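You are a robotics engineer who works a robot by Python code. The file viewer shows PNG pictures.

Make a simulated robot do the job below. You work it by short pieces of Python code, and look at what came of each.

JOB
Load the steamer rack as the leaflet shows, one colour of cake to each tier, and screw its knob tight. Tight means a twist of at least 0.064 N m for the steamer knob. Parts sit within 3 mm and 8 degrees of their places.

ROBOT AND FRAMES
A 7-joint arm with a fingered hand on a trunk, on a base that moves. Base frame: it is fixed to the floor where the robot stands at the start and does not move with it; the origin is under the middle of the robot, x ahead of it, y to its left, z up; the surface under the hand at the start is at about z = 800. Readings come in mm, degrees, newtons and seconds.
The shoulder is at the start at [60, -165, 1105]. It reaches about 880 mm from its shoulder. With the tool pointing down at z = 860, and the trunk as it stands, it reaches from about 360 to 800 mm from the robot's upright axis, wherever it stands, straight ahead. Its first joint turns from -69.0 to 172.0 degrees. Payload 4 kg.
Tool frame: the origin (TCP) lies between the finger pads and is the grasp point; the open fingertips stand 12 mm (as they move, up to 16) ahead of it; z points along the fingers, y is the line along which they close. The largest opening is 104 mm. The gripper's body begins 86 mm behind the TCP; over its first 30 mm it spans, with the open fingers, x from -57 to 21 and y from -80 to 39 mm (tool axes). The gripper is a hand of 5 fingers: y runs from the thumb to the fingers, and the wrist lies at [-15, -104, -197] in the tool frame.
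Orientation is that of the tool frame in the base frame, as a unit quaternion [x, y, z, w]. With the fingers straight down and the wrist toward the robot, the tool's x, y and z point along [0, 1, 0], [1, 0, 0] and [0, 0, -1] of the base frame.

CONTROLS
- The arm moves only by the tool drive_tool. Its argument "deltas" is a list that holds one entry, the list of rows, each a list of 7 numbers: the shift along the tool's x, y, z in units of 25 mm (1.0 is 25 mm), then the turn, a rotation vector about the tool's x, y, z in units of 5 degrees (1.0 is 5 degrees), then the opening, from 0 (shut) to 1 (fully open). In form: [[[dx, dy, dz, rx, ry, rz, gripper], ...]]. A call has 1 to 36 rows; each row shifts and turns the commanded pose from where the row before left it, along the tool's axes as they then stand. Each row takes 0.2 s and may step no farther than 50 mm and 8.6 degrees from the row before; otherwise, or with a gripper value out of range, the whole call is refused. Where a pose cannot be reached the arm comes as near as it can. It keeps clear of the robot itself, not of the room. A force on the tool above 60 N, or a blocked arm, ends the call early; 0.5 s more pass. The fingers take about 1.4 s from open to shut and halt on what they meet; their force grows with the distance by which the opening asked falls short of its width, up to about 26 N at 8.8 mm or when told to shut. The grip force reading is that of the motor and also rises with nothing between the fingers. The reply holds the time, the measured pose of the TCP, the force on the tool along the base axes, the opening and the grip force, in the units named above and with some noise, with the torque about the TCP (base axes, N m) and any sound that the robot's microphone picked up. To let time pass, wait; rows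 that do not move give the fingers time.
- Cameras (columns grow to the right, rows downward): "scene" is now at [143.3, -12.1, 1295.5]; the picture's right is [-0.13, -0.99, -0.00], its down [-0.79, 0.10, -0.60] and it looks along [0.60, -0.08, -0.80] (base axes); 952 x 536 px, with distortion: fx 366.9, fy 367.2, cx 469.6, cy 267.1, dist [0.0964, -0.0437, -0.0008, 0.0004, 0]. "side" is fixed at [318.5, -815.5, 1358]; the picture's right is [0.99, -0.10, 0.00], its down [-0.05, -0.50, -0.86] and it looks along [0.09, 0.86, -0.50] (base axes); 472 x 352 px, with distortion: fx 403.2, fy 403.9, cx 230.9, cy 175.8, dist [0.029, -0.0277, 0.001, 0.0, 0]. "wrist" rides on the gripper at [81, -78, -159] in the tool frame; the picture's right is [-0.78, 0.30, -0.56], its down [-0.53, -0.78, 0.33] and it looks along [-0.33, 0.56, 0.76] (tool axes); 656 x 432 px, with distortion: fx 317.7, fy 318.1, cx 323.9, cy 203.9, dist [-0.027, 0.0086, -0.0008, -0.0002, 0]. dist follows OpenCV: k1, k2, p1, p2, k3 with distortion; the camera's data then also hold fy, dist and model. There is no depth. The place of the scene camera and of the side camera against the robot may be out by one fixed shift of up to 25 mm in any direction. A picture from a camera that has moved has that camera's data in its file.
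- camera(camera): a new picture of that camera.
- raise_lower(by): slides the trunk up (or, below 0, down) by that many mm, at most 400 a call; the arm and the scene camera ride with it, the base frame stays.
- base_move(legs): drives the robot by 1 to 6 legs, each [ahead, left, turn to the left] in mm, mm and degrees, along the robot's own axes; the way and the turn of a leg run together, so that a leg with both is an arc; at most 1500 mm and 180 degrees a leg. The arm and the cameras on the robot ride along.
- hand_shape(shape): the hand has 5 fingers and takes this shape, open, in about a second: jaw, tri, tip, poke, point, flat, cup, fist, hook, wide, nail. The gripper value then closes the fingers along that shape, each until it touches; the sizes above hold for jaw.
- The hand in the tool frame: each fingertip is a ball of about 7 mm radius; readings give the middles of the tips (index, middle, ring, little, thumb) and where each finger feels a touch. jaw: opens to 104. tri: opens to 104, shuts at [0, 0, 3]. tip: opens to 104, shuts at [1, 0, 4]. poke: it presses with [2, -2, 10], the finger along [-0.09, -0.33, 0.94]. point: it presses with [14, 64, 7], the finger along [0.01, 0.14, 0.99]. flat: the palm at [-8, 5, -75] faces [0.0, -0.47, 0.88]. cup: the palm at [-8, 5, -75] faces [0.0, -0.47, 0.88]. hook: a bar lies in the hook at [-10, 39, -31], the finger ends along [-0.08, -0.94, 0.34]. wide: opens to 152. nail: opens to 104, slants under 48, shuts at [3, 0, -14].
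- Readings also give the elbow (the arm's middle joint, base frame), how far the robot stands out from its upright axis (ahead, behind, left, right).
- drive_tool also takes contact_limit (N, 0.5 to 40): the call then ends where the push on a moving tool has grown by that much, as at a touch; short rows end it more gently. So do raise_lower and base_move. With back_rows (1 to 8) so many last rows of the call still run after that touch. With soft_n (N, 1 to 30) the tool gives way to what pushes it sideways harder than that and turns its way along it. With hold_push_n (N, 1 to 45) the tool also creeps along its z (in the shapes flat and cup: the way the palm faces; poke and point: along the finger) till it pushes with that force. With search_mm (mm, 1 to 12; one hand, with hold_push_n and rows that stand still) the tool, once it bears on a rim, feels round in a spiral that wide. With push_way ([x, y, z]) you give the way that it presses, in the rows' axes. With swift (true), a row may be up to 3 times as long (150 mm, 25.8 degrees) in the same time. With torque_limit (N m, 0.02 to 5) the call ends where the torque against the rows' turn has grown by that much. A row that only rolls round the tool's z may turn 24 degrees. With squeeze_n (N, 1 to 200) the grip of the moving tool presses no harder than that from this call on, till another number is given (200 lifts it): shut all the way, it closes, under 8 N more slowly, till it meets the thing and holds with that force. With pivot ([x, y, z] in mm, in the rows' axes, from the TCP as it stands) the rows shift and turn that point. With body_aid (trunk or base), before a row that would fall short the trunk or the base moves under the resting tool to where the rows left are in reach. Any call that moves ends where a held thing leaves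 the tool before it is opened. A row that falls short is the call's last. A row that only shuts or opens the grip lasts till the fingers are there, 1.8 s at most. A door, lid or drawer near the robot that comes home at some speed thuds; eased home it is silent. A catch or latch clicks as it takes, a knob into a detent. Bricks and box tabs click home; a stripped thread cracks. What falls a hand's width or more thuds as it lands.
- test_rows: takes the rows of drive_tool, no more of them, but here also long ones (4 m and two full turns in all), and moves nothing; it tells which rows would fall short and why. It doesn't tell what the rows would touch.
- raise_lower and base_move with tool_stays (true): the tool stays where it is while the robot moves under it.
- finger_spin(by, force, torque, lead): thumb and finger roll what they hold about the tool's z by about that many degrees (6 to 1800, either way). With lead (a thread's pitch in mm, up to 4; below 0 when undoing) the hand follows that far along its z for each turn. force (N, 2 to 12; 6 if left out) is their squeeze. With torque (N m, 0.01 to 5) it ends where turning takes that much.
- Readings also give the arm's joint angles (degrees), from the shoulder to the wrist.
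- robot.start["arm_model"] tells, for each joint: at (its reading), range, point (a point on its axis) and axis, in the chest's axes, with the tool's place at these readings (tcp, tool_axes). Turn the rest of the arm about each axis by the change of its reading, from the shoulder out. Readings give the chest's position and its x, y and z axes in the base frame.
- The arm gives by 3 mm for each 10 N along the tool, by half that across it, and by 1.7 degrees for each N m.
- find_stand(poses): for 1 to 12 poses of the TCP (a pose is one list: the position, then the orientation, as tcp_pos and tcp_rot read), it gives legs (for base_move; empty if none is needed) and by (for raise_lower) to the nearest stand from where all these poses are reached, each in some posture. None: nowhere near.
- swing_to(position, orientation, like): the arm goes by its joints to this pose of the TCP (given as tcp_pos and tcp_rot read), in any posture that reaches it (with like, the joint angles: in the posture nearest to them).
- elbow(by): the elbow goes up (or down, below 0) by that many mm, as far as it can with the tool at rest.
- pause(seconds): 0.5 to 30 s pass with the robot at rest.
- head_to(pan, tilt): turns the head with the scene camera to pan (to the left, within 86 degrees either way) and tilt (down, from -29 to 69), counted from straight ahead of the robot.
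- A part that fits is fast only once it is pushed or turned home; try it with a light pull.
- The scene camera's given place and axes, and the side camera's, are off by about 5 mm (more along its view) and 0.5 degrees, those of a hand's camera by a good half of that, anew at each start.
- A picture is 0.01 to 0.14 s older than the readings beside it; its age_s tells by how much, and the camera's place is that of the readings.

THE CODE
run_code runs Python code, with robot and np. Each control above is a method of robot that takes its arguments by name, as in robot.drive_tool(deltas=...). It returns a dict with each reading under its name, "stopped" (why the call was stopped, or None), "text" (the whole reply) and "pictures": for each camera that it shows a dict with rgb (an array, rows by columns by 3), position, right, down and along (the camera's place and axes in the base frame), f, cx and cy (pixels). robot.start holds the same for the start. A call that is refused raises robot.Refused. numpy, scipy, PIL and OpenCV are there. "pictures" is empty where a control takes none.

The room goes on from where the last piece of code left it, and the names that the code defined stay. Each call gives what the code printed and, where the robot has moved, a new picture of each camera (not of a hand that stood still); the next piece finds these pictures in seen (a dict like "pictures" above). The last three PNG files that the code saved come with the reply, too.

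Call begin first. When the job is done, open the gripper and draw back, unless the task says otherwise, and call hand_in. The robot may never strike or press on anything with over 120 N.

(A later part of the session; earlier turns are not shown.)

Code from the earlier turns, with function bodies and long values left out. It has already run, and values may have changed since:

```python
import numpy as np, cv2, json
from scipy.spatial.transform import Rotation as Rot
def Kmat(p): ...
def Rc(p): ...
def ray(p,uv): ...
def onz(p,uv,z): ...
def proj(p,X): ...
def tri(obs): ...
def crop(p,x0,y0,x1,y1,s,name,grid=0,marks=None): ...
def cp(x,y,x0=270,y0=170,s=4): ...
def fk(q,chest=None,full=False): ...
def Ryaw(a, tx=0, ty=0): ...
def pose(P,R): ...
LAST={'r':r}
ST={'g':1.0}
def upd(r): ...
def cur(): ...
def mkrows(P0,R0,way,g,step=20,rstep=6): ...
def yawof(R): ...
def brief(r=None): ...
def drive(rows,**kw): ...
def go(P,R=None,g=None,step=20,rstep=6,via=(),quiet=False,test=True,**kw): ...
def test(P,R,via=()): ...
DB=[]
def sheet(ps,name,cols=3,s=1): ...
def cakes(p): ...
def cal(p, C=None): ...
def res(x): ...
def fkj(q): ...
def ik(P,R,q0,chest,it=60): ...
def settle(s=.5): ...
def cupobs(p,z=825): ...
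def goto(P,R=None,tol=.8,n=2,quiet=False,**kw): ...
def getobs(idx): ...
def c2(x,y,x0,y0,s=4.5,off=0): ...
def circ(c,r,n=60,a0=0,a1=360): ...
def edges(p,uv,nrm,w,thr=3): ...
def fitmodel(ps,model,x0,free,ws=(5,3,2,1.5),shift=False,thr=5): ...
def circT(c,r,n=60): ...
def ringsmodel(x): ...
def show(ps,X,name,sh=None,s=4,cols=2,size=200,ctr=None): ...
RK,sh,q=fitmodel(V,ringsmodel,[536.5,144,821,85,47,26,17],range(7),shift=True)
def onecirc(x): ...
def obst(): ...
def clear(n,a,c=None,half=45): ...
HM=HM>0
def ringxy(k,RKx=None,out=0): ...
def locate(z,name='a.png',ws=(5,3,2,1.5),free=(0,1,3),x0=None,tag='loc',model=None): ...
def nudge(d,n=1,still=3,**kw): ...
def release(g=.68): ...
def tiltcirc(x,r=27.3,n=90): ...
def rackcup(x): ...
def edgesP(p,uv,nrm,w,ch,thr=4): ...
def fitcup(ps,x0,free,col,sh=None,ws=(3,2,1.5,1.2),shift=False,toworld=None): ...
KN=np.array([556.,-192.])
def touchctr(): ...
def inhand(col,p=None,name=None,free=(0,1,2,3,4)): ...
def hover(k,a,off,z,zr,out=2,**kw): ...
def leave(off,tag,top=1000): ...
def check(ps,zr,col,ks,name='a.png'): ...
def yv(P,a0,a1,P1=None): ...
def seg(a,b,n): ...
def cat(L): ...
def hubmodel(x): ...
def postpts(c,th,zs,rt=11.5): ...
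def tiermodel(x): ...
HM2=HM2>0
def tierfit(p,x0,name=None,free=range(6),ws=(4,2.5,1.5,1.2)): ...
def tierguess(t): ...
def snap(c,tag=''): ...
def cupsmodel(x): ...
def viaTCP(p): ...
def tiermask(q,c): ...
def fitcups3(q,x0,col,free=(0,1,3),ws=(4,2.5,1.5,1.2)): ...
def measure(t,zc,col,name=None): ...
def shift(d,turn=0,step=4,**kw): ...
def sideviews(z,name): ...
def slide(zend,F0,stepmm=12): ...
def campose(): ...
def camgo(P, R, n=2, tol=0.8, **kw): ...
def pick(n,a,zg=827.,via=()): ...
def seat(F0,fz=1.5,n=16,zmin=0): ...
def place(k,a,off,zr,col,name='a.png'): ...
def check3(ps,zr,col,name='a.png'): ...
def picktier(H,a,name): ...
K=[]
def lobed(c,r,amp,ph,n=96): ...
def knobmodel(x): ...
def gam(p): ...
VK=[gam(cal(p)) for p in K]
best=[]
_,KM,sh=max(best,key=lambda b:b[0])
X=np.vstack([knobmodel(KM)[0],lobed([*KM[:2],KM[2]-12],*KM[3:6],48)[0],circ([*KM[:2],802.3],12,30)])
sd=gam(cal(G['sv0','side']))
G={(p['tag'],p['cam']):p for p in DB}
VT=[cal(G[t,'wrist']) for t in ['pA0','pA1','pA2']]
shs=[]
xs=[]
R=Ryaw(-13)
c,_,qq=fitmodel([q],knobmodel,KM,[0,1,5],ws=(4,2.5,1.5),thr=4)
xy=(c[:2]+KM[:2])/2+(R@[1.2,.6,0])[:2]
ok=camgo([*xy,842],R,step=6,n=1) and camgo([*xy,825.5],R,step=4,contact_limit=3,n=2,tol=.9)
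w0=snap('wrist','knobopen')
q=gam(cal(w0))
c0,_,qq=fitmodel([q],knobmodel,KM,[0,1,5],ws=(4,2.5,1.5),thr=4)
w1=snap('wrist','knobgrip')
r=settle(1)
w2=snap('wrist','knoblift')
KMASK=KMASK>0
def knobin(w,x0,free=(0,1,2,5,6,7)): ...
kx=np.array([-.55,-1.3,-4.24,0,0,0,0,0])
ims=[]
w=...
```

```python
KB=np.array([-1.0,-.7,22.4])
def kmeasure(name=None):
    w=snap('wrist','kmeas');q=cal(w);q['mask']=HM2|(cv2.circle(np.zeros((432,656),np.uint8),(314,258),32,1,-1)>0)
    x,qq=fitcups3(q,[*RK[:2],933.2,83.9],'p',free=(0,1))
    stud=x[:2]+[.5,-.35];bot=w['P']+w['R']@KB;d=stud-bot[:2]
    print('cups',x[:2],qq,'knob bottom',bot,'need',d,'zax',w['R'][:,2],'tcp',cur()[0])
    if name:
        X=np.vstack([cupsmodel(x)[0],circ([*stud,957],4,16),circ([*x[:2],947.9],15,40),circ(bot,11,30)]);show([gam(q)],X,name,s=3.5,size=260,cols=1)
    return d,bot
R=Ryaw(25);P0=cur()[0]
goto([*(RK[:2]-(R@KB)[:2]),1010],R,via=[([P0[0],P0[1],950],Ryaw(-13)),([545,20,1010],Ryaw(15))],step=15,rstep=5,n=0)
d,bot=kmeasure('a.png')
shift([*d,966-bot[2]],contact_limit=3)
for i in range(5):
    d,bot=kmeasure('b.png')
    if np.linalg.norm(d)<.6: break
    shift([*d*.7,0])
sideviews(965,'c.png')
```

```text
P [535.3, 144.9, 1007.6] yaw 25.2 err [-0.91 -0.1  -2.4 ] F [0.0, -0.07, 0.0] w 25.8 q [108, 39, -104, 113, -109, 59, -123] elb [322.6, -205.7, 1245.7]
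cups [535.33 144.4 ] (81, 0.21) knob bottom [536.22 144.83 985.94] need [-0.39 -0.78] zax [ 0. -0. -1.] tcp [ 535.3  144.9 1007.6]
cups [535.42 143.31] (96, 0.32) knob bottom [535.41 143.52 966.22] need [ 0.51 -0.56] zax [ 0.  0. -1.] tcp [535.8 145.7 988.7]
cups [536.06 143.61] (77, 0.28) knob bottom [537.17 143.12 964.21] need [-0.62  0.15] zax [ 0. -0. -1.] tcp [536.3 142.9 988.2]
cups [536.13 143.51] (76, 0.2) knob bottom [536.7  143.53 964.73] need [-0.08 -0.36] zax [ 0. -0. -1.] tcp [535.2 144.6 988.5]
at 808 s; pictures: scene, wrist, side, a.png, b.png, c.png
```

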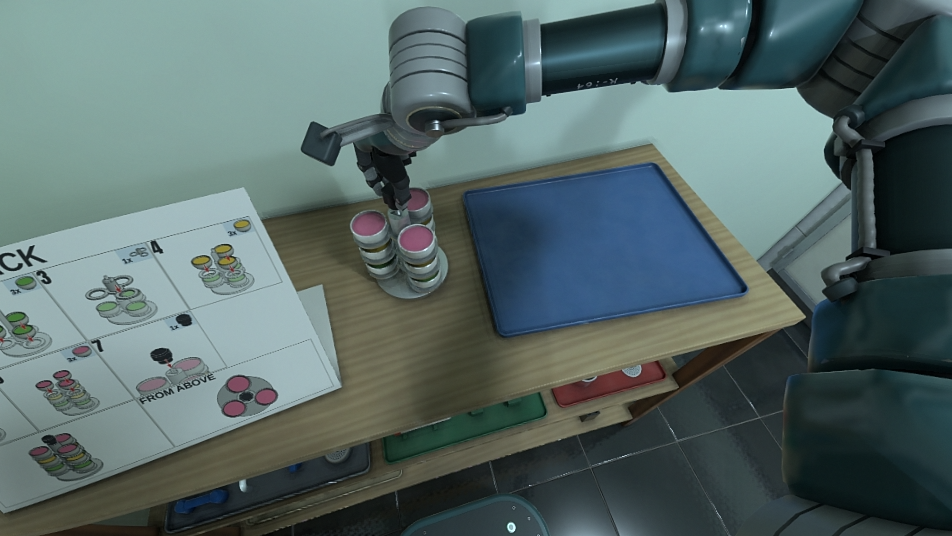

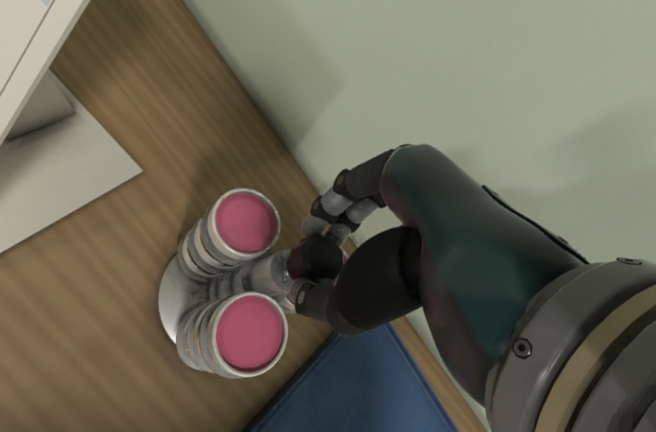

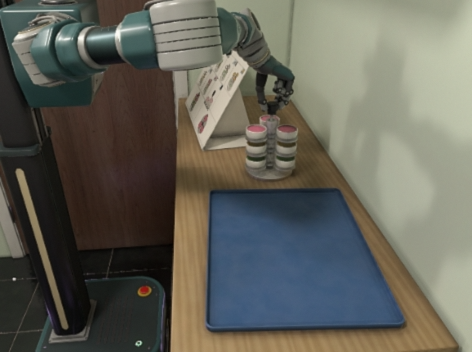

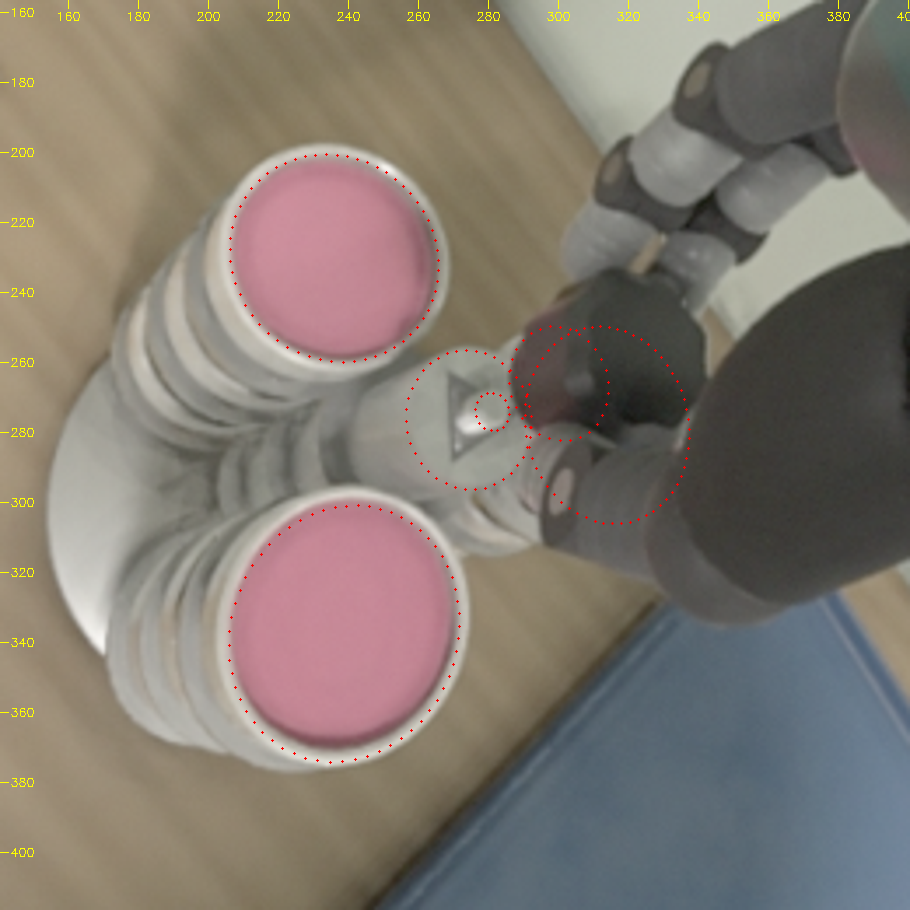

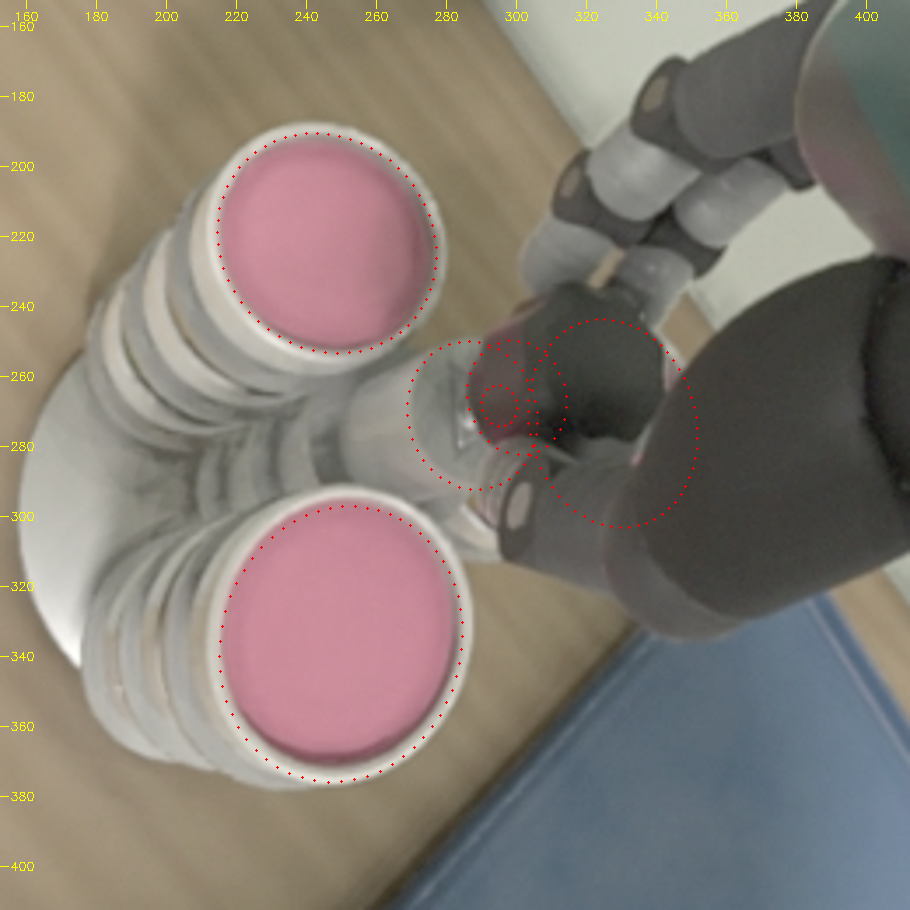

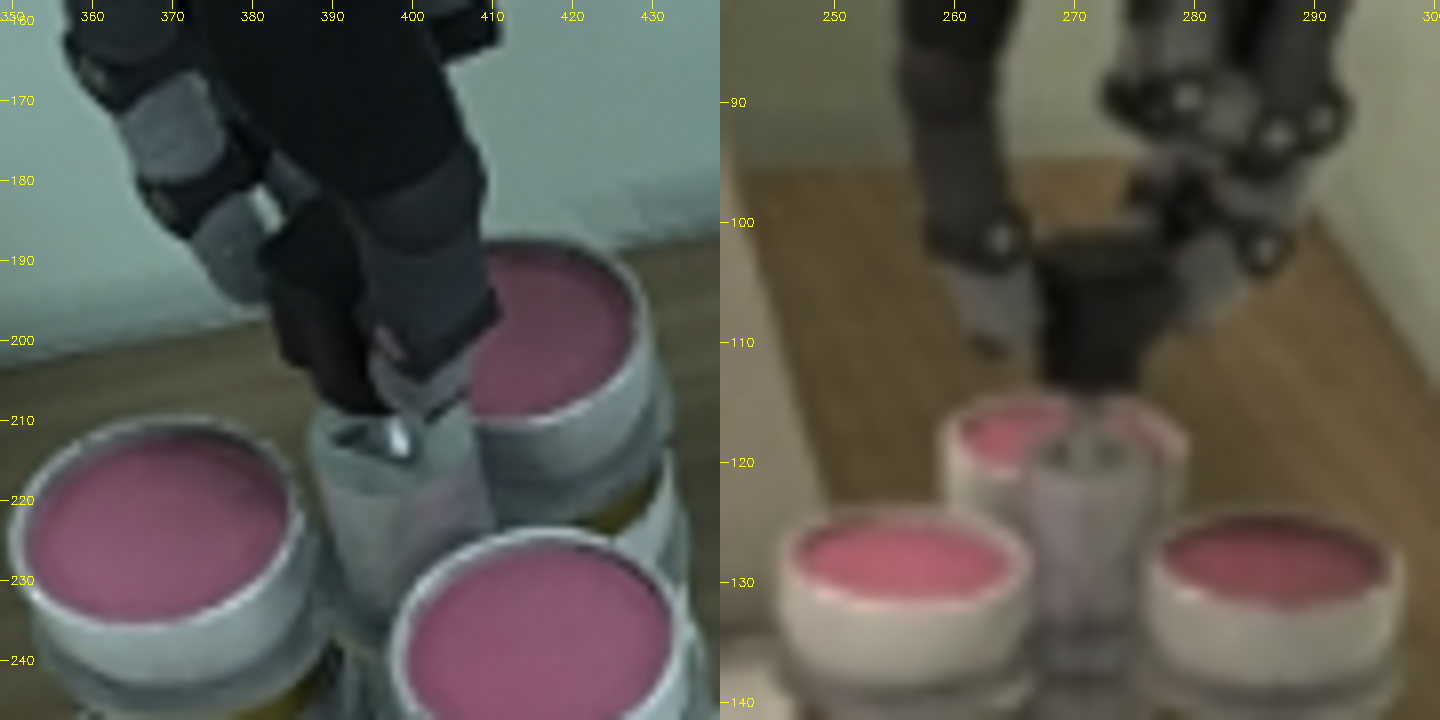

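```python
F0=np.array(settle(1.5)['mean force']);print(F0)
s_=shift([*d*.5,-5],step=1,contact_limit=2);d,bot=kmeasure()
for i in range(4):
    if s_: break
    s_=shift([*d*.5,-3],step=.75,contact_limit=2);F=np.array(LAST['r']['mean force'])-F0;print(bool(s_),F);d,bot=kmeasure('a.png')
    if F[2]>1.5: break
print(LAST['r']['text'])
sideviews(965,'c.png')
```

```text
[ 0.09 -0.15 -0.08]
cups [534.98 143.83] (96, 0.23) knob bottom [535.01 143.92 962.07] need [ 0.47 -0.44] zax [ 0. -0. -1.] tcp [535.2 145.3 983.3]
False [-0.07  0.25  0.11]
cups [535.93 143.81] (96, 0.36) knob bottom [536.94 142.8  958.03] need [-0.51  0.65] zax [ 0.  0. -1.] tcp [536.2 143.2 980.6]
False [-0.02  1.97 -0.74]
cups [535.78 142.77] (87, 0.31) knob bottom [535.99 142.96 954.04] need [ 0.29 -0.54] zax [ 0. -0. -1.] tcp [535.1 145.5 977.3]
True [-0.42  2.75  0.66]
cups [536.67 143.82] (77, 0.24) knob bottom [536.31 142.92 953.82] need [0.85 0.55] zax [ 0.  0. -1.] tcp [535.4 145.5 977. ]
t: 817.8
tcp_pos: [535.4, 145.5, 977.0]
tcp_rot: [0.536, 0.844, 0.002, 0.001]
ft_force: [0.4, 2.4, 0.5]
mean force: [-0.33, 2.6, 0.58]
torque: [-0.02, -0.01, 0.01]
grip_width: 26.0
grasp_force: 6.9
shape: tri
fingertips: [[8.8, 18.8, 3.5], [-8.7, 20.4, 4.0], [-25.1, -3.9, -66.2], [-36.7, -6.0, -70.1], [1.2, -21.8, 2.9]]
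touch: [[5.4, 13.4, 4.4], [-7.7, 15.4, 4.1], -, -, [-1.5, -15.7, 3.5]]
joint angles: [104.7, 39.4, -105.7, 113.6, -114.0, 56.9, -120.9]
elbow: [327.2, -205.7, 1227.3]
trunk travel left (down, up): [-659.0, 251.0]
robot x, y, heading: [4.3, 163.8, 0.1]
stands out: [596.0, 240.0, 240.0, 439.0]
chest position: [3.6, 160.1, 1163.8]
chest axes: [[1.0, 0.0002, -0.0026], [-0.0002, 1.0, 0.0017], [0.0026, -0.0017, 1.0]]
head pan, tilt: [-14.9, 55.0]
at 818 s; pictures: scene, wrist, side, a.png, c.png
```

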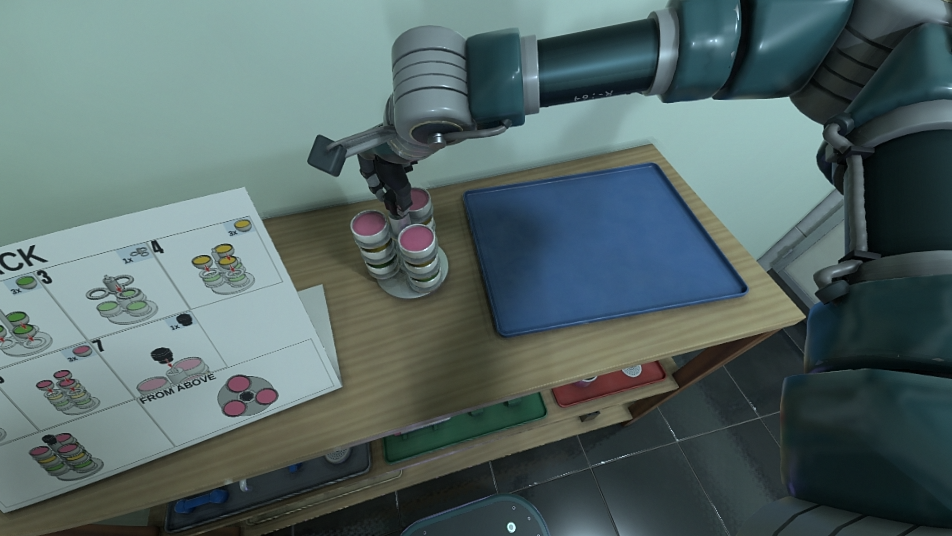

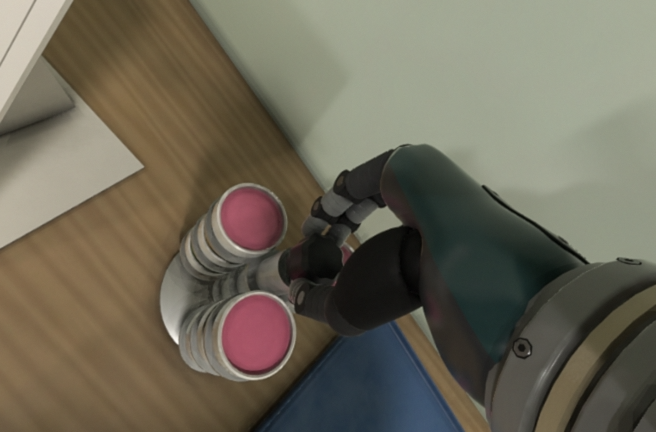

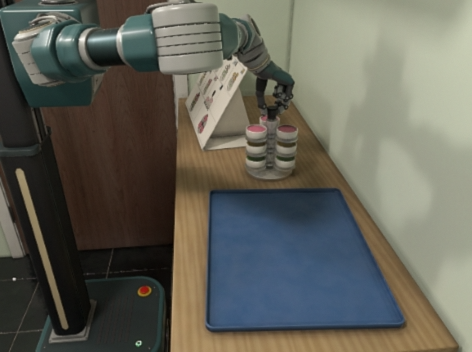

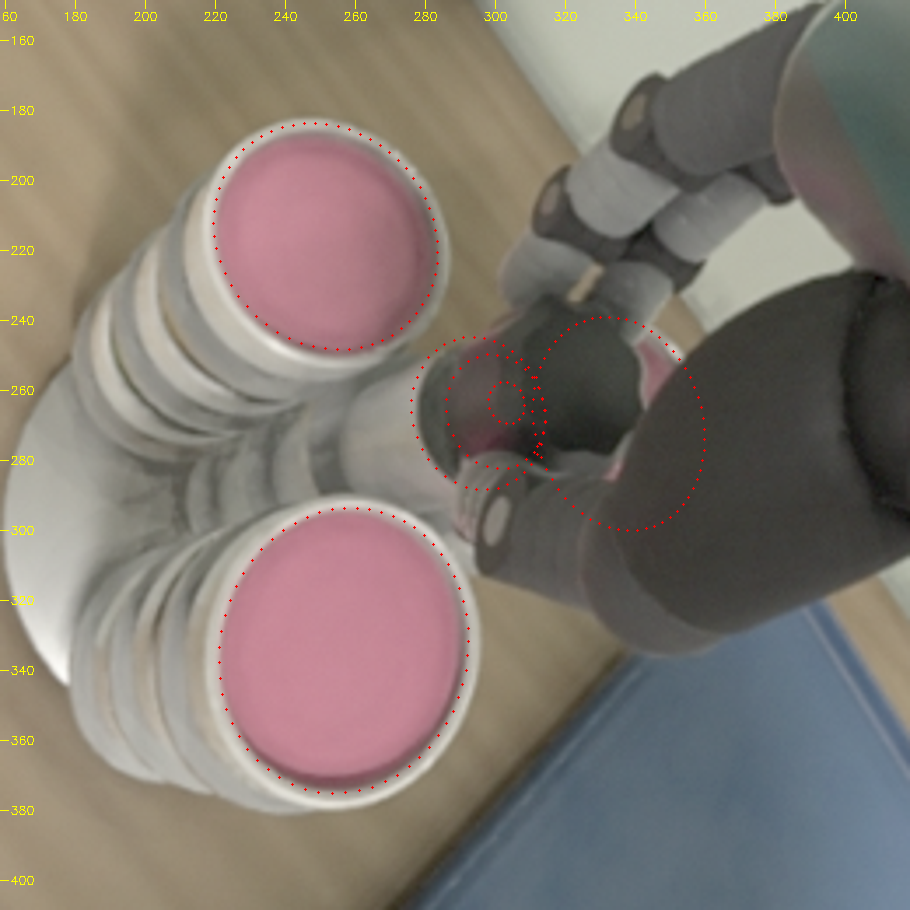

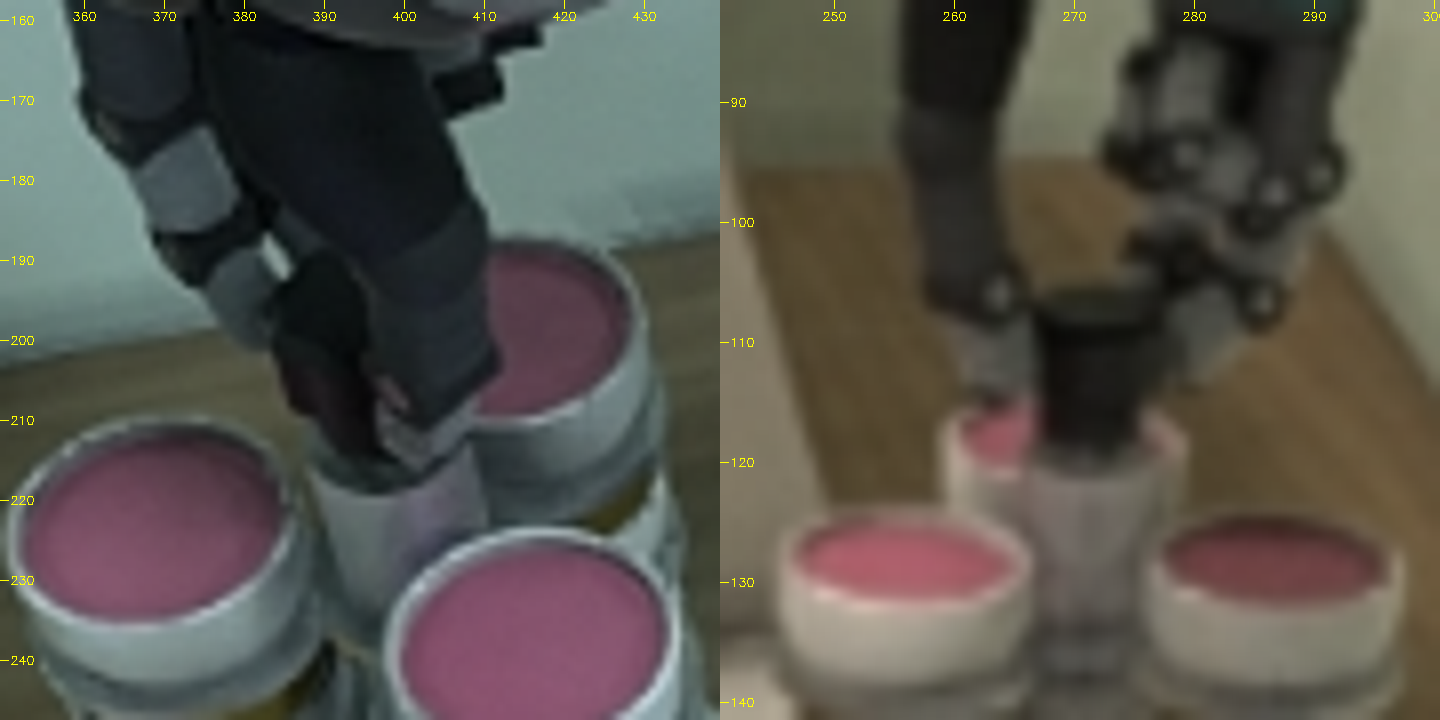

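```python
F0=np.array([0,0,-.25])
def ease(fz=2.5,n=8,tol=.8):
    for i in range(n):
        F=np.array(LAST['r']['mean force'])-F0;print('  ease',cur()[0],F)
        lat=np.linalg.norm(F[:2])
        if lat<tol and abs(F[2]-fz)<1.2: return
        d=np.zeros(3)
        if lat>tol*.6: d[:2]=F[:2]/lat*min(.7,lat*.25)
        d[2]=-np.clip((fz-F[2])*.25,-.6,.6)
        nudge(d,still=1)
ease()
d,bot=kmeasure()
PIV=[-.6,-.5,10]
def twist(deg,per=6,push=3,lim=.12,**kw):
    n=int(np.ceil(abs(deg)/per));rows=[[0,0,0,0,0,deg/n/5,float(ST['g'])]]*n
    args=dict(pivot=PIV,**kw)
    if push: args['hold_push_n']=push
    if lim: args['torque_limit']=lim
    r=drive(rows,**args);brief(r);txt=r['text'];settle(1);print('  after',LAST['r']['mean force'],LAST['r']['torque']);return r
r=twist(60);print(r['text']);d,bot=kmeasure('a.png')
```

```text
ease [535.4 145.5 977. ] [-0.33  2.6   0.83]
  ease [535.5 145.7 976.9] [-1.15  1.37  1.29]
  ease [535.5 146.  976.9] [-1.12  1.35  1.37]
  ease [535.4 146.5 976.2] [0.44 0.35 1.62]
cups [535.96 143.47] (91, 0.24) knob bottom [535.79 144.6  954.67] need [ 0.67 -1.48] zax [ 0.  0. -1.] tcp [535.4 146.5 976.2]
t 823.2 P [537.1, 146.5, 976.8] yaw -34.7 zax [0.008, -0.003, -1.0] F [3.0, 2.4, 2.8] T [0.0, -0.01, 0.02] w 23.6 gf 7.4 q [103.7, 22.1, -103.9, 106.7, -113.5, 96.1, -61.6] 
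    touch: [[6.2, 15.3, 4.4], [-8.3, 16.0, 4.2], -, -, [-1.6, -16.8, 3.0]]
  after [3.05, 2.17, 2.96] [0.0, 0.03, 0.0]
t: 823.2
tcp_pos: [537.1, 146.5, 976.8]
tcp_rot: [0.886, 0.464, 0.003, 0.003]
ft_force: [3.0, 2.4, 2.8]
torque: [0.0, -0.01, 0.02]
grip_width: 23.6
grasp_force: 7.4
shape: tri
fingertips: [[9.1, 19.7, 4.1], [-9.1, 20.3, 4.5], [-25.1, -3.9, -66.2], [-36.7, -6.0, -70.1], [-0.1, -21.1, 3.2]]
touch: [[6.2, 15.3, 4.4], [-8.3, 16.0, 4.2], -, -, [-1.6, -16.8, 3.0]]
joint angles: [103.7, 22.1, -103.9, 106.7, -113.5, 96.1, -61.6]
elbow: [374.7, -114.0, 1234.4]
joints allow a turn about the tool's z of: [270.0, -90.0]
trunk travel left (down, up): [-659.0, 251.0]
robot x, y, heading: [4.4, 163.8, 0.1]
stands out: [585.0, 240.0, 240.0, 341.0]
chest position: [2.8, 160.7, 1163.9]
chest axes: [[1.0, 0.0001, -0.0033], [-0.0001, 1.0, 0.001], [0.0033, -0.001, 1.0]]
head pan, tilt: [-14.9, 55.0]
cups [535.92 143.78] (94, 0.16) knob bottom [536.42 144.61 953.98] need [-0.01 -1.17] zax [ 0.01 -0.01 -1.  ] tcp [537.  146.4 976.8]
at 824 s; pictures: scene, wrist, side, a.png
```

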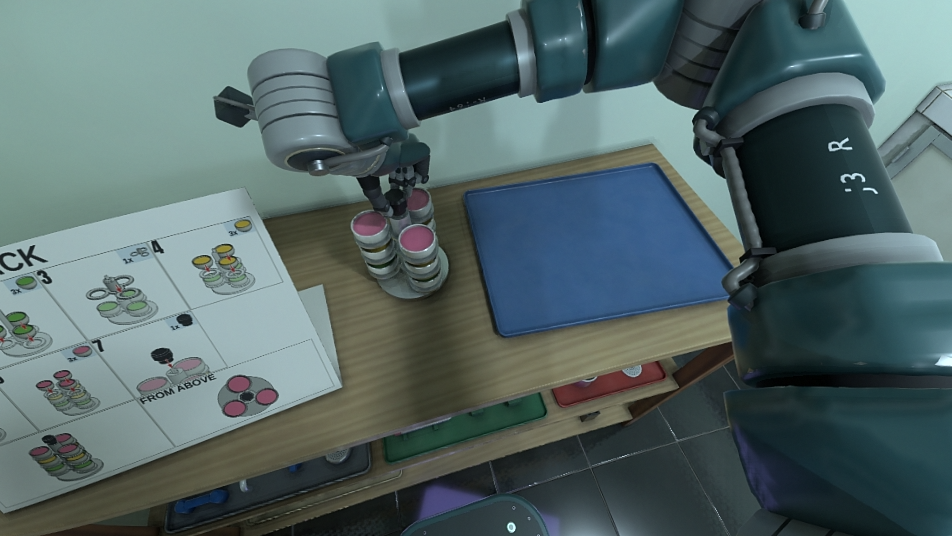

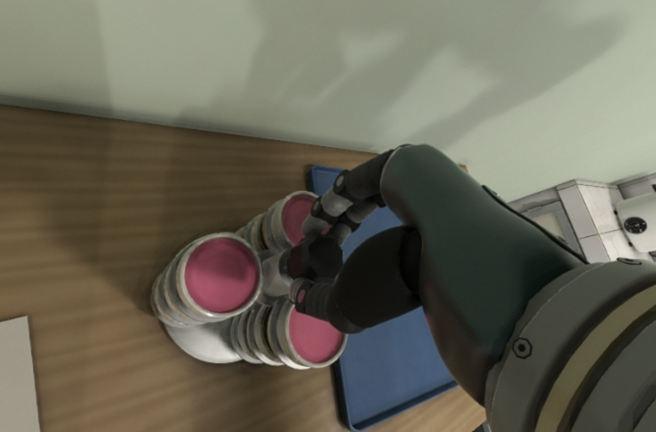

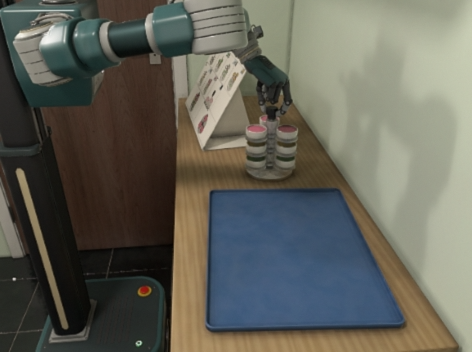

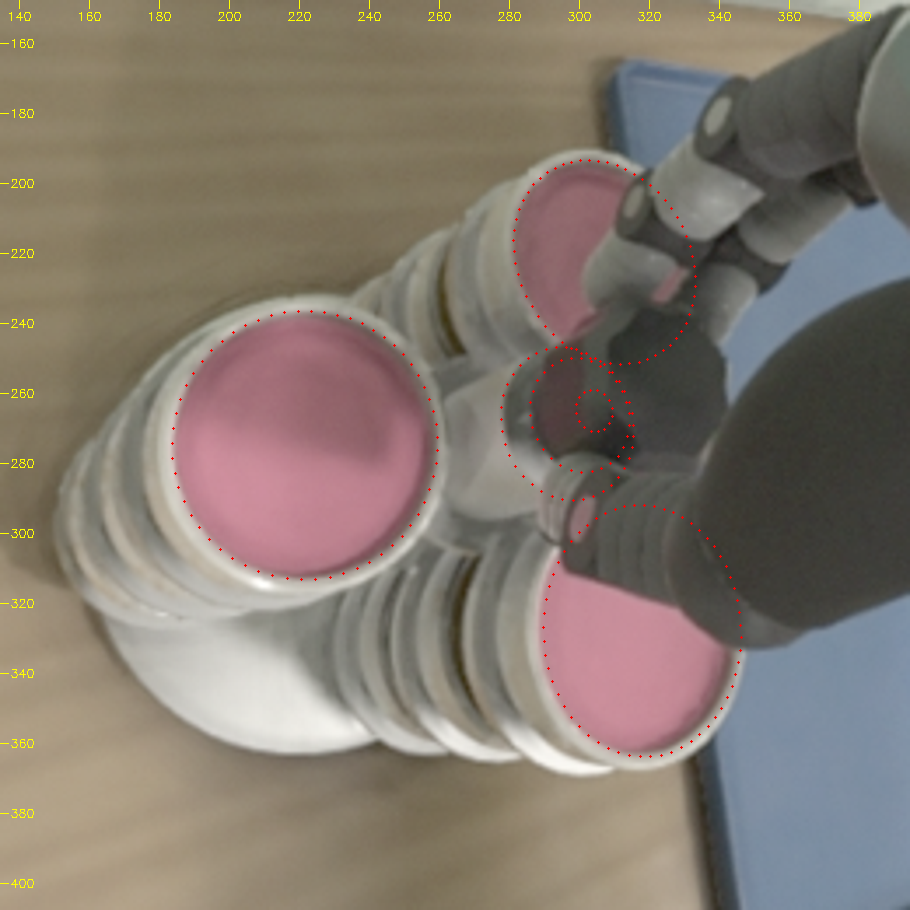

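```python
def ease(fz=2.5,n=8,tol=.9):
    for i in range(n):
        F=np.array(LAST['r']['mean force'])-F0
        lat=np.linalg.norm(F[:2])
        if lat<tol and abs(F[2]-fz)<1.3: break
        d=np.zeros(3)
        if lat>tol*.6: d[:2]=F[:2]/lat*min(1.0,lat*.3)
        d[2]=-np.clip((fz-F[2])*.25,-.6,.6)
        nudge(d,still=1)
    print('  eased',i,cur()[0],F)
def twist(deg,per=5,push=3,lim=.12,**kw):
    n=int(np.ceil(abs(deg)/per));rows=[[0,0,0,0,0,deg/n/5,float(ST['g'])]]*n
    args=dict(pivot=PIV,**kw)
    if push: args['hold_push_n']=push
    if lim: args['torque_limit']=lim
    r=drive(rows,**args);r2=settle(.7)
    print('twist -> yaw %.1f'%yawof(cur()[1]),cur()[0],'F',r2['mean force'],'T',r['torque'],r2['torque'],r['stopped'] or '',[l for l in r['text'].split('\n') if any(k in l for k in('sound','heard','reach'))]);return r
ease()
for i in range(6):
    r=twist(25)
    if r['stopped']: break
    ease()
    print('   cam z',campose()[0][2])
d,bot=kmeasure('a.png')
```

```text
eased 3 [537.6 146.7 976.6] [0.71 0.07 3.77]
twist -> yaw -60.1 [539.  144.9 975.9] F [2.58, -0.47, 2.8] T [-0.01, 0.02, -0.04] [0.01, -0.02, 0.02]  []
  eased 3 [539.4 143.3 975.9] [-0.39 -0.14  1.22]
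   cam z 975.043814035789
twist -> yaw -84.8 [538.7 143.8 975.1] F [2.0, -0.87, 2.09] T [0.03, -0.02, 0.02] [0.01, -0.03, 0.0]  []
  eased 2 [539.2 143.7 975. ] [-0.02 -0.18  1.96]
   cam z 973.6002436613933
twist -> yaw -110.0 [539.1 142.3 975. ] F [-0.74, -1.7, 3.65] T [-0.01, 0.01, 0.05] [-0.05, 0.01, 0.02]  []
  eased 7 [539.1 142.8 974.8] [-0.5  -1.67  1.03]
   cam z 975.5638371272094
twist -> yaw -134.9 [539.6 142.6 974.2] F [-0.47, -2.14, 1.82] T [0.01, 0.03, 0.03] [-0.02, 0.02, 0.0]  []
  eased 5 [538.6 141.3 974.6] [ 0.17 -0.78  1.67]
   cam z 974.6268226690817
twist -> yaw -160.2 [538.9 140.6 972.9] F [-1.49, -2.16, 3.12] T [0.02, 0.01, 0.04] [-0.01, 0.04, 0.02]  []
  eased 1 [538.5 140.4 973. ] [ 0.4  -0.19  1.93]
   cam z 972.1717889444983
twist -> yaw 175.1 [537.3 141.8 973.3] F [-2.28, -1.14, 2.12] T [-0.02, 0.03, 0.02] [0.01, 0.04, 0.03]  []
  eased 5 [536.7 140.3 972.6] [-0.59 -0.59  3.26]
   cam z 973.4174331354731
cups [537.23 144.54] (95, 0.31) knob bottom [537.56 142.52 951.02] need [0.17 1.67] zax [ 0.   -0.01 -1.  ] tcp [536.7 140.3 972.6]
at 864 s; pictures: scene, wrist, side, a.png
```

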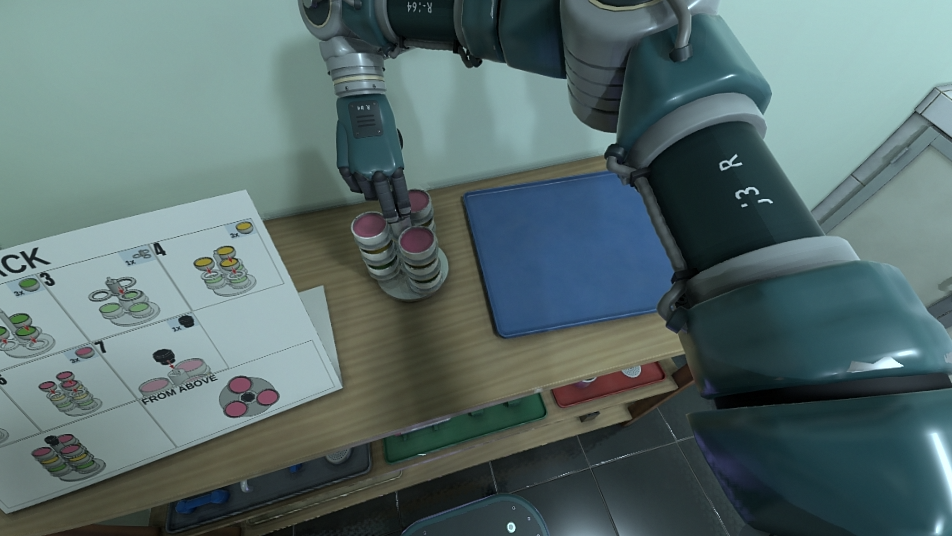

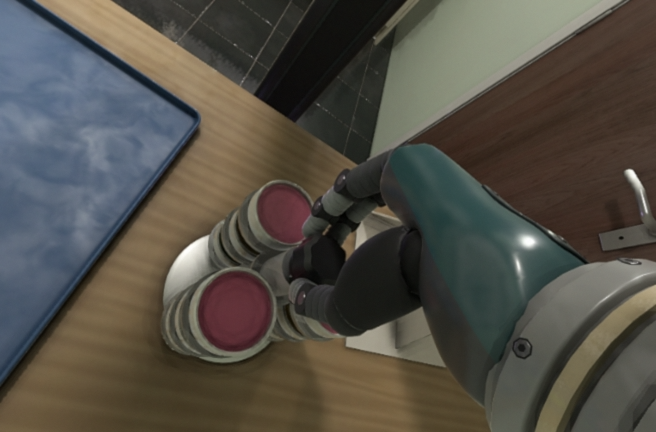

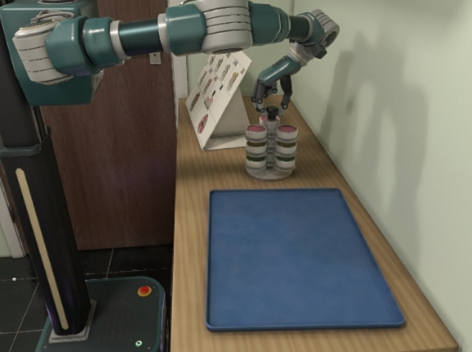

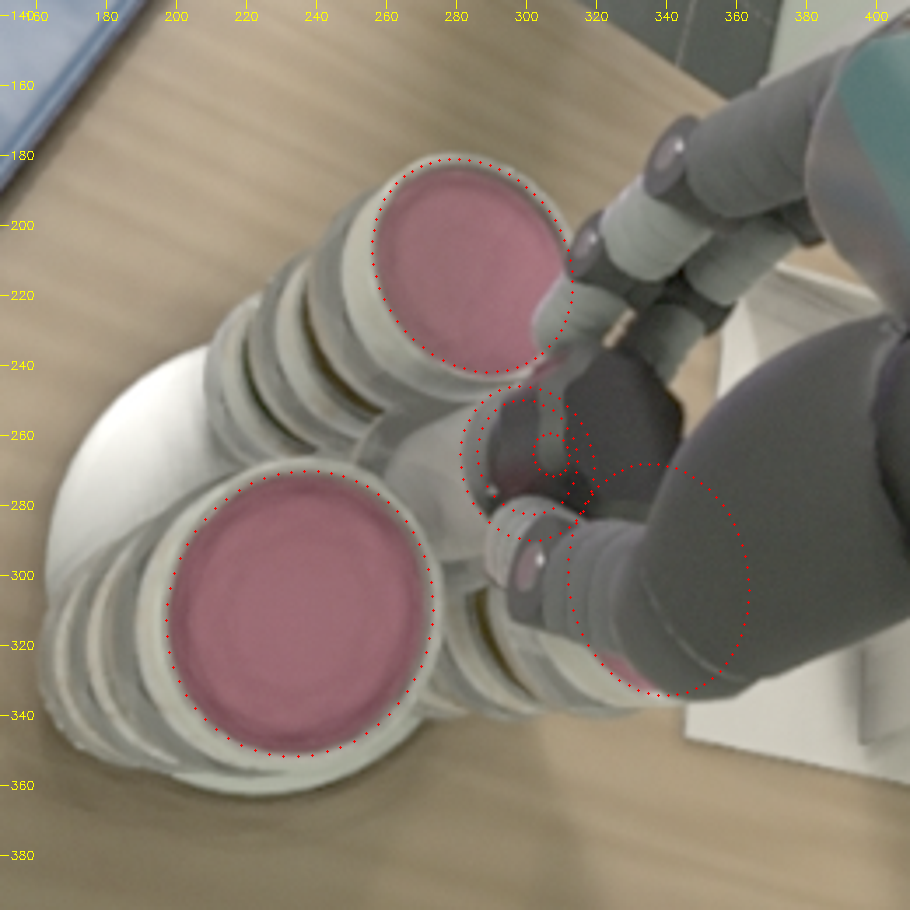

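```python
for i in range(6):
    r=nudge([0,0,.6],still=1);F=np.array(r['mean force'])-F0;print(cur()[0],F)
    if F[2]<-1.5: break
held=F[2]<-1.5
r=nudge([0,0,-.6],still=1);print(cur()[0],r['mean force'])
if held:
    release(.5)
    P,R=cur()
    goto(P+[0,0,45],step=5,contact_limit=3,n=0)
    v=yv(P+[0,0,45],-185,25)
    goto(*v[-1],via=v[:-1],n=0)
    w=snap('wrist','k1')
    sideviews(960,'c.png')
```

```text
[536.5 140.5 972.9] [ 0.83 -1.67  2.37]
[536.5 140.3 973. ] [ 1.09 -1.07  2.12]
[535.6 140.1 974.2] [-0.09 -0.31 -0.86]
[535.7 140.1 974.2] [-0.61 -0.48 -0.79]
[536.3 139.8 974.4] [-0.33  1.06 -3.53]
[536.3 139.8 974.4] [-0.62, 1.27, -4.41]
released 50.9 None [0.0, -0.03, 0.08] [536.2, 139.8, 974.2]
P [535.3, 141.4, 1019.2] yaw 175.1 err [-0.9  1.6  0. ] F [0.0, -0.01, -0.03] w 50.9 q [104, 11, -109, 57, -42, 109, 51] elb [388.9, -52.3, 1243.9]
P [537.8, 138.9, 1021.7] yaw 24.7 err [ 1.6 -0.9  2.5] F [-0.05, 0.0, -0.01] w 50.9 q [118, 38, -115, 113, -103, 52, -122] elb [311.5, -198.9, 1293.0]
at 884 s; pictures: scene, wrist, side, c.png
```

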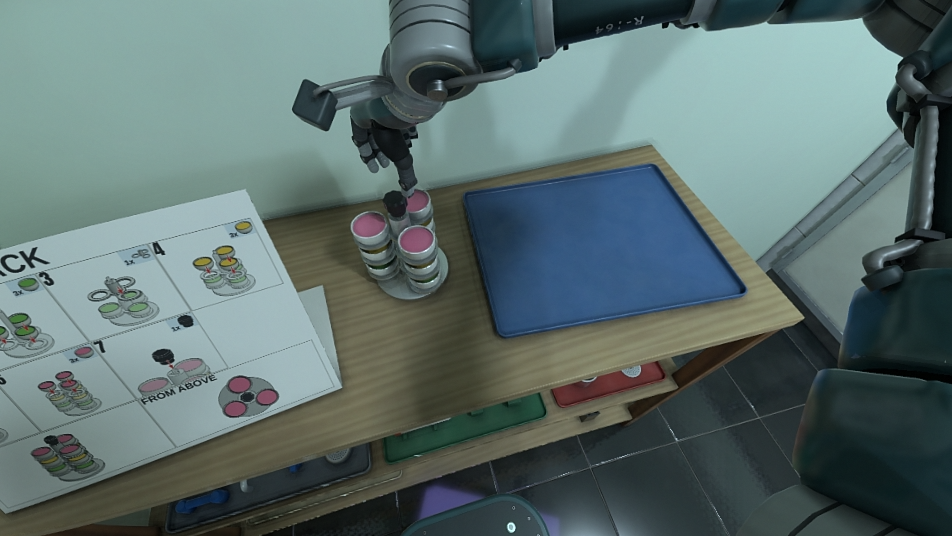

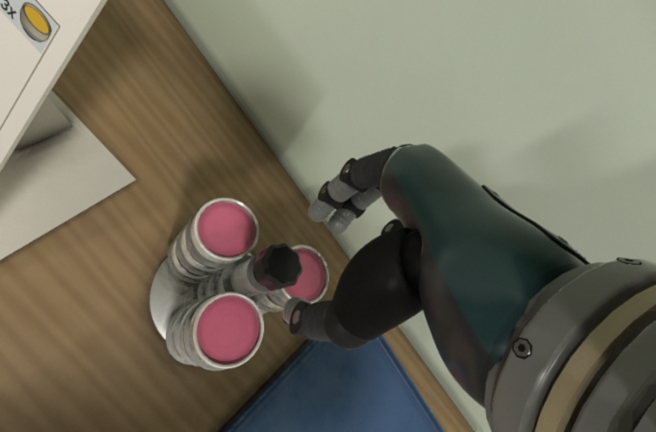

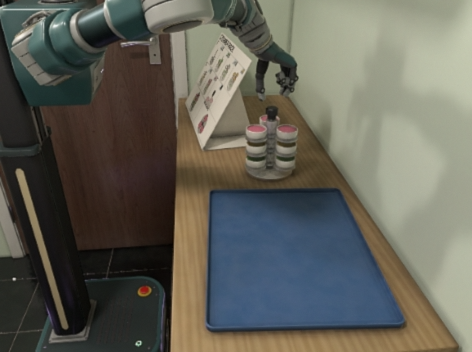

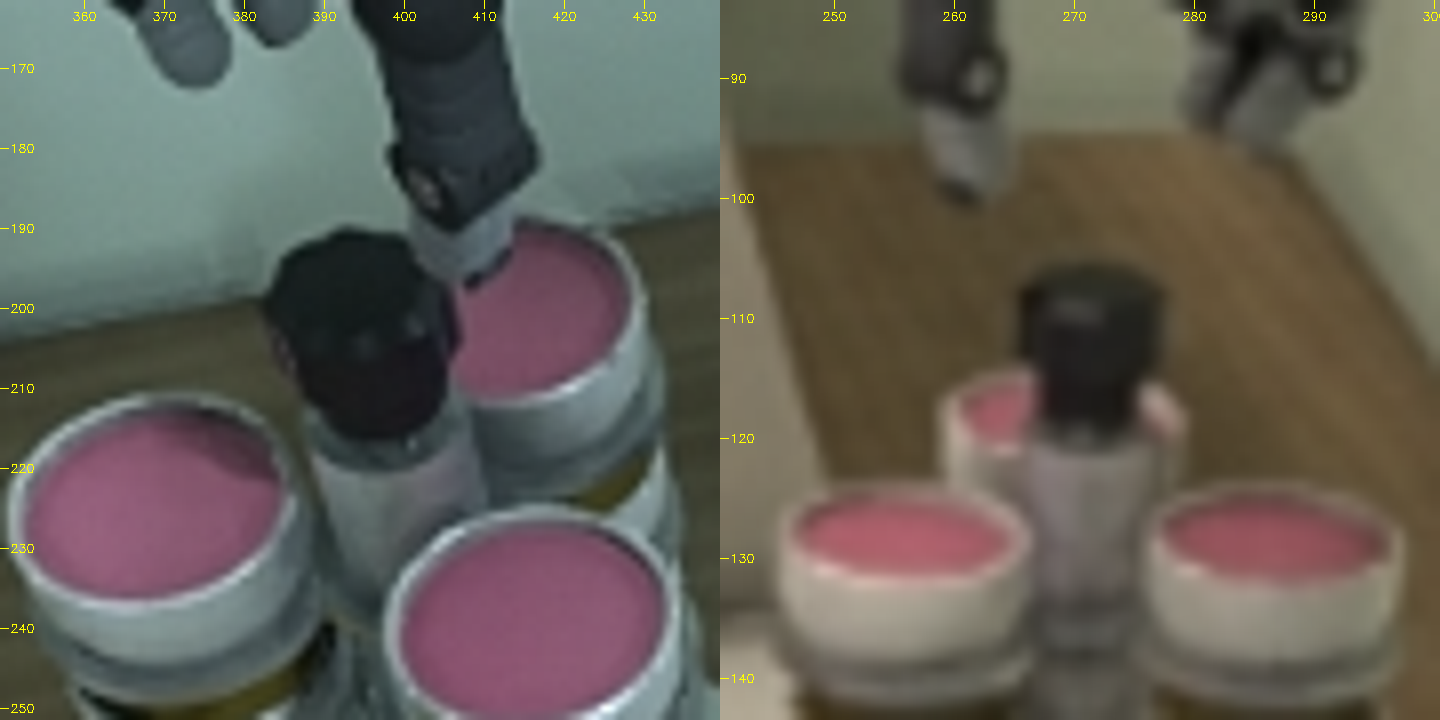

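```python
def knobrack(ps,z0,name=None,ph0=None):
    VT=[cal(p) for p in ps];xs=[]
    for v in VT:
        v['mask']=HM2|(cv2.circle(np.zeros((432,656),np.uint8),tuple(int(a) for a in proj(v,[*RK[:2],968])),30,1,-1)>0)
        x_,q=fitcups3(v,[*RK[:2],933.2,83.9],'p');xs.append(x_)
    out=[]
    for v,x_ in zip(VT,xs):
        g=gam(v);g['mask']=HM2;best=None
        for ph in ([ph0] if ph0 is not None else [0,11,22,33]):
            c,_,q=fitmodel([g],knobmodel,[x_[0]+.5,x_[1]-.35,z0,15.89,.69,ph],[0,1,5],ws=(3.5,2,1.5),thr=4)
            sc_=q[0]/(q[1]+.1)
            if best is None or sc_>best[0]: best=(sc_,c,q)
        c=best[1];u=proj(v,c[:3]);dr=ray(v,u)[0];o=np.array(v['position']);ax=x_[:2]+[.5,-.35]
        t=np.dot(ax-o[:2],dr[:2])/np.dot(dr[:2],dr[:2]);X=o+t*dr
        print('cups',x_[[0,1,3]],'knob shoulder z %.2f'%X[2],'lateral',X[:2]-ax,'phase %.1f'%(c[5]%45),best[2]);out.append((X,c,g,x_))
    if name: sheet([crop(g,*(proj(g,X).astype(int)-50),*(proj(g,X).astype(int)+50),5,None,20,proj(g,knobmodel(c)[0])) for X,c,g,_ in out],name,3)
    return out
print(upd(robot.hand_shape(shape='tip'))['text']);ST['g']=1.
ps=[snap('wrist','k1')]
goto([500,90,1005],Ryaw(0),n=0,g=.55);ps.append(snap('wrist','k1b'))
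o=knobrack(ps,979,'a.png')
```

```text
t: 885.1
tcp_pos: [537.9, 138.9, 1021.8]
tcp_rot: [0.539, 0.842, 0.001, -0.002]
ft_force: [0.4, -0.5, 0.3]
torque: [-0.01, 0.01, 0.04]
grip_width: 100.0
grasp_force: 0.1
shape: tip
fingertips: [[1.2, 54.0, 3.5], [-8.8, -2.2, -44.5], [-25.1, -7.4, -55.1], [-35.8, -8.0, -62.0], [-0.8, -58.7, 1.4]]
joint angles: [118.2, 37.9, -114.9, 112.7, -103.4, 51.5, -122.4]
elbow: [311.5, -198.9, 1293.0]
trunk travel left (down, up): [-662.0, 248.0]
robot x, y, heading: [4.3, 163.8, 0.1]
stands out: [598.0, 240.0, 240.0, 436.0]
chest position: [3.5, 158.8, 1165.8]
chest axes: [[1.0, 0.0001, -0.0026], [-0.0001, 1.0, 0.0022], [0.0026, -0.0022, 1.0]]
head pan, tilt: [-14.9, 55.0]
P [499.6, 90.3, 1003.2] yaw 0.1 err [-0.4  0.3 -1.8] F [0.17, 0.38, 0.06] w 58.2 q [121, 41, -118, 124, -114, 67, -91] elb [297.5, -211.5, 1294.1]
cups [534.17 143.7   83.73] knob shoulder z 979.21 lateral [0.15 0.49] phase 41.1 (86, 0.2854839582281493)
cups [535.56 143.68  83.6 ] knob shoulder z 978.77 lateral [-0.06 -0.25] phase 41.0 (84, 0.3831398591136823)
at 887 s; pictures: scene, wrist, side, a.png
```

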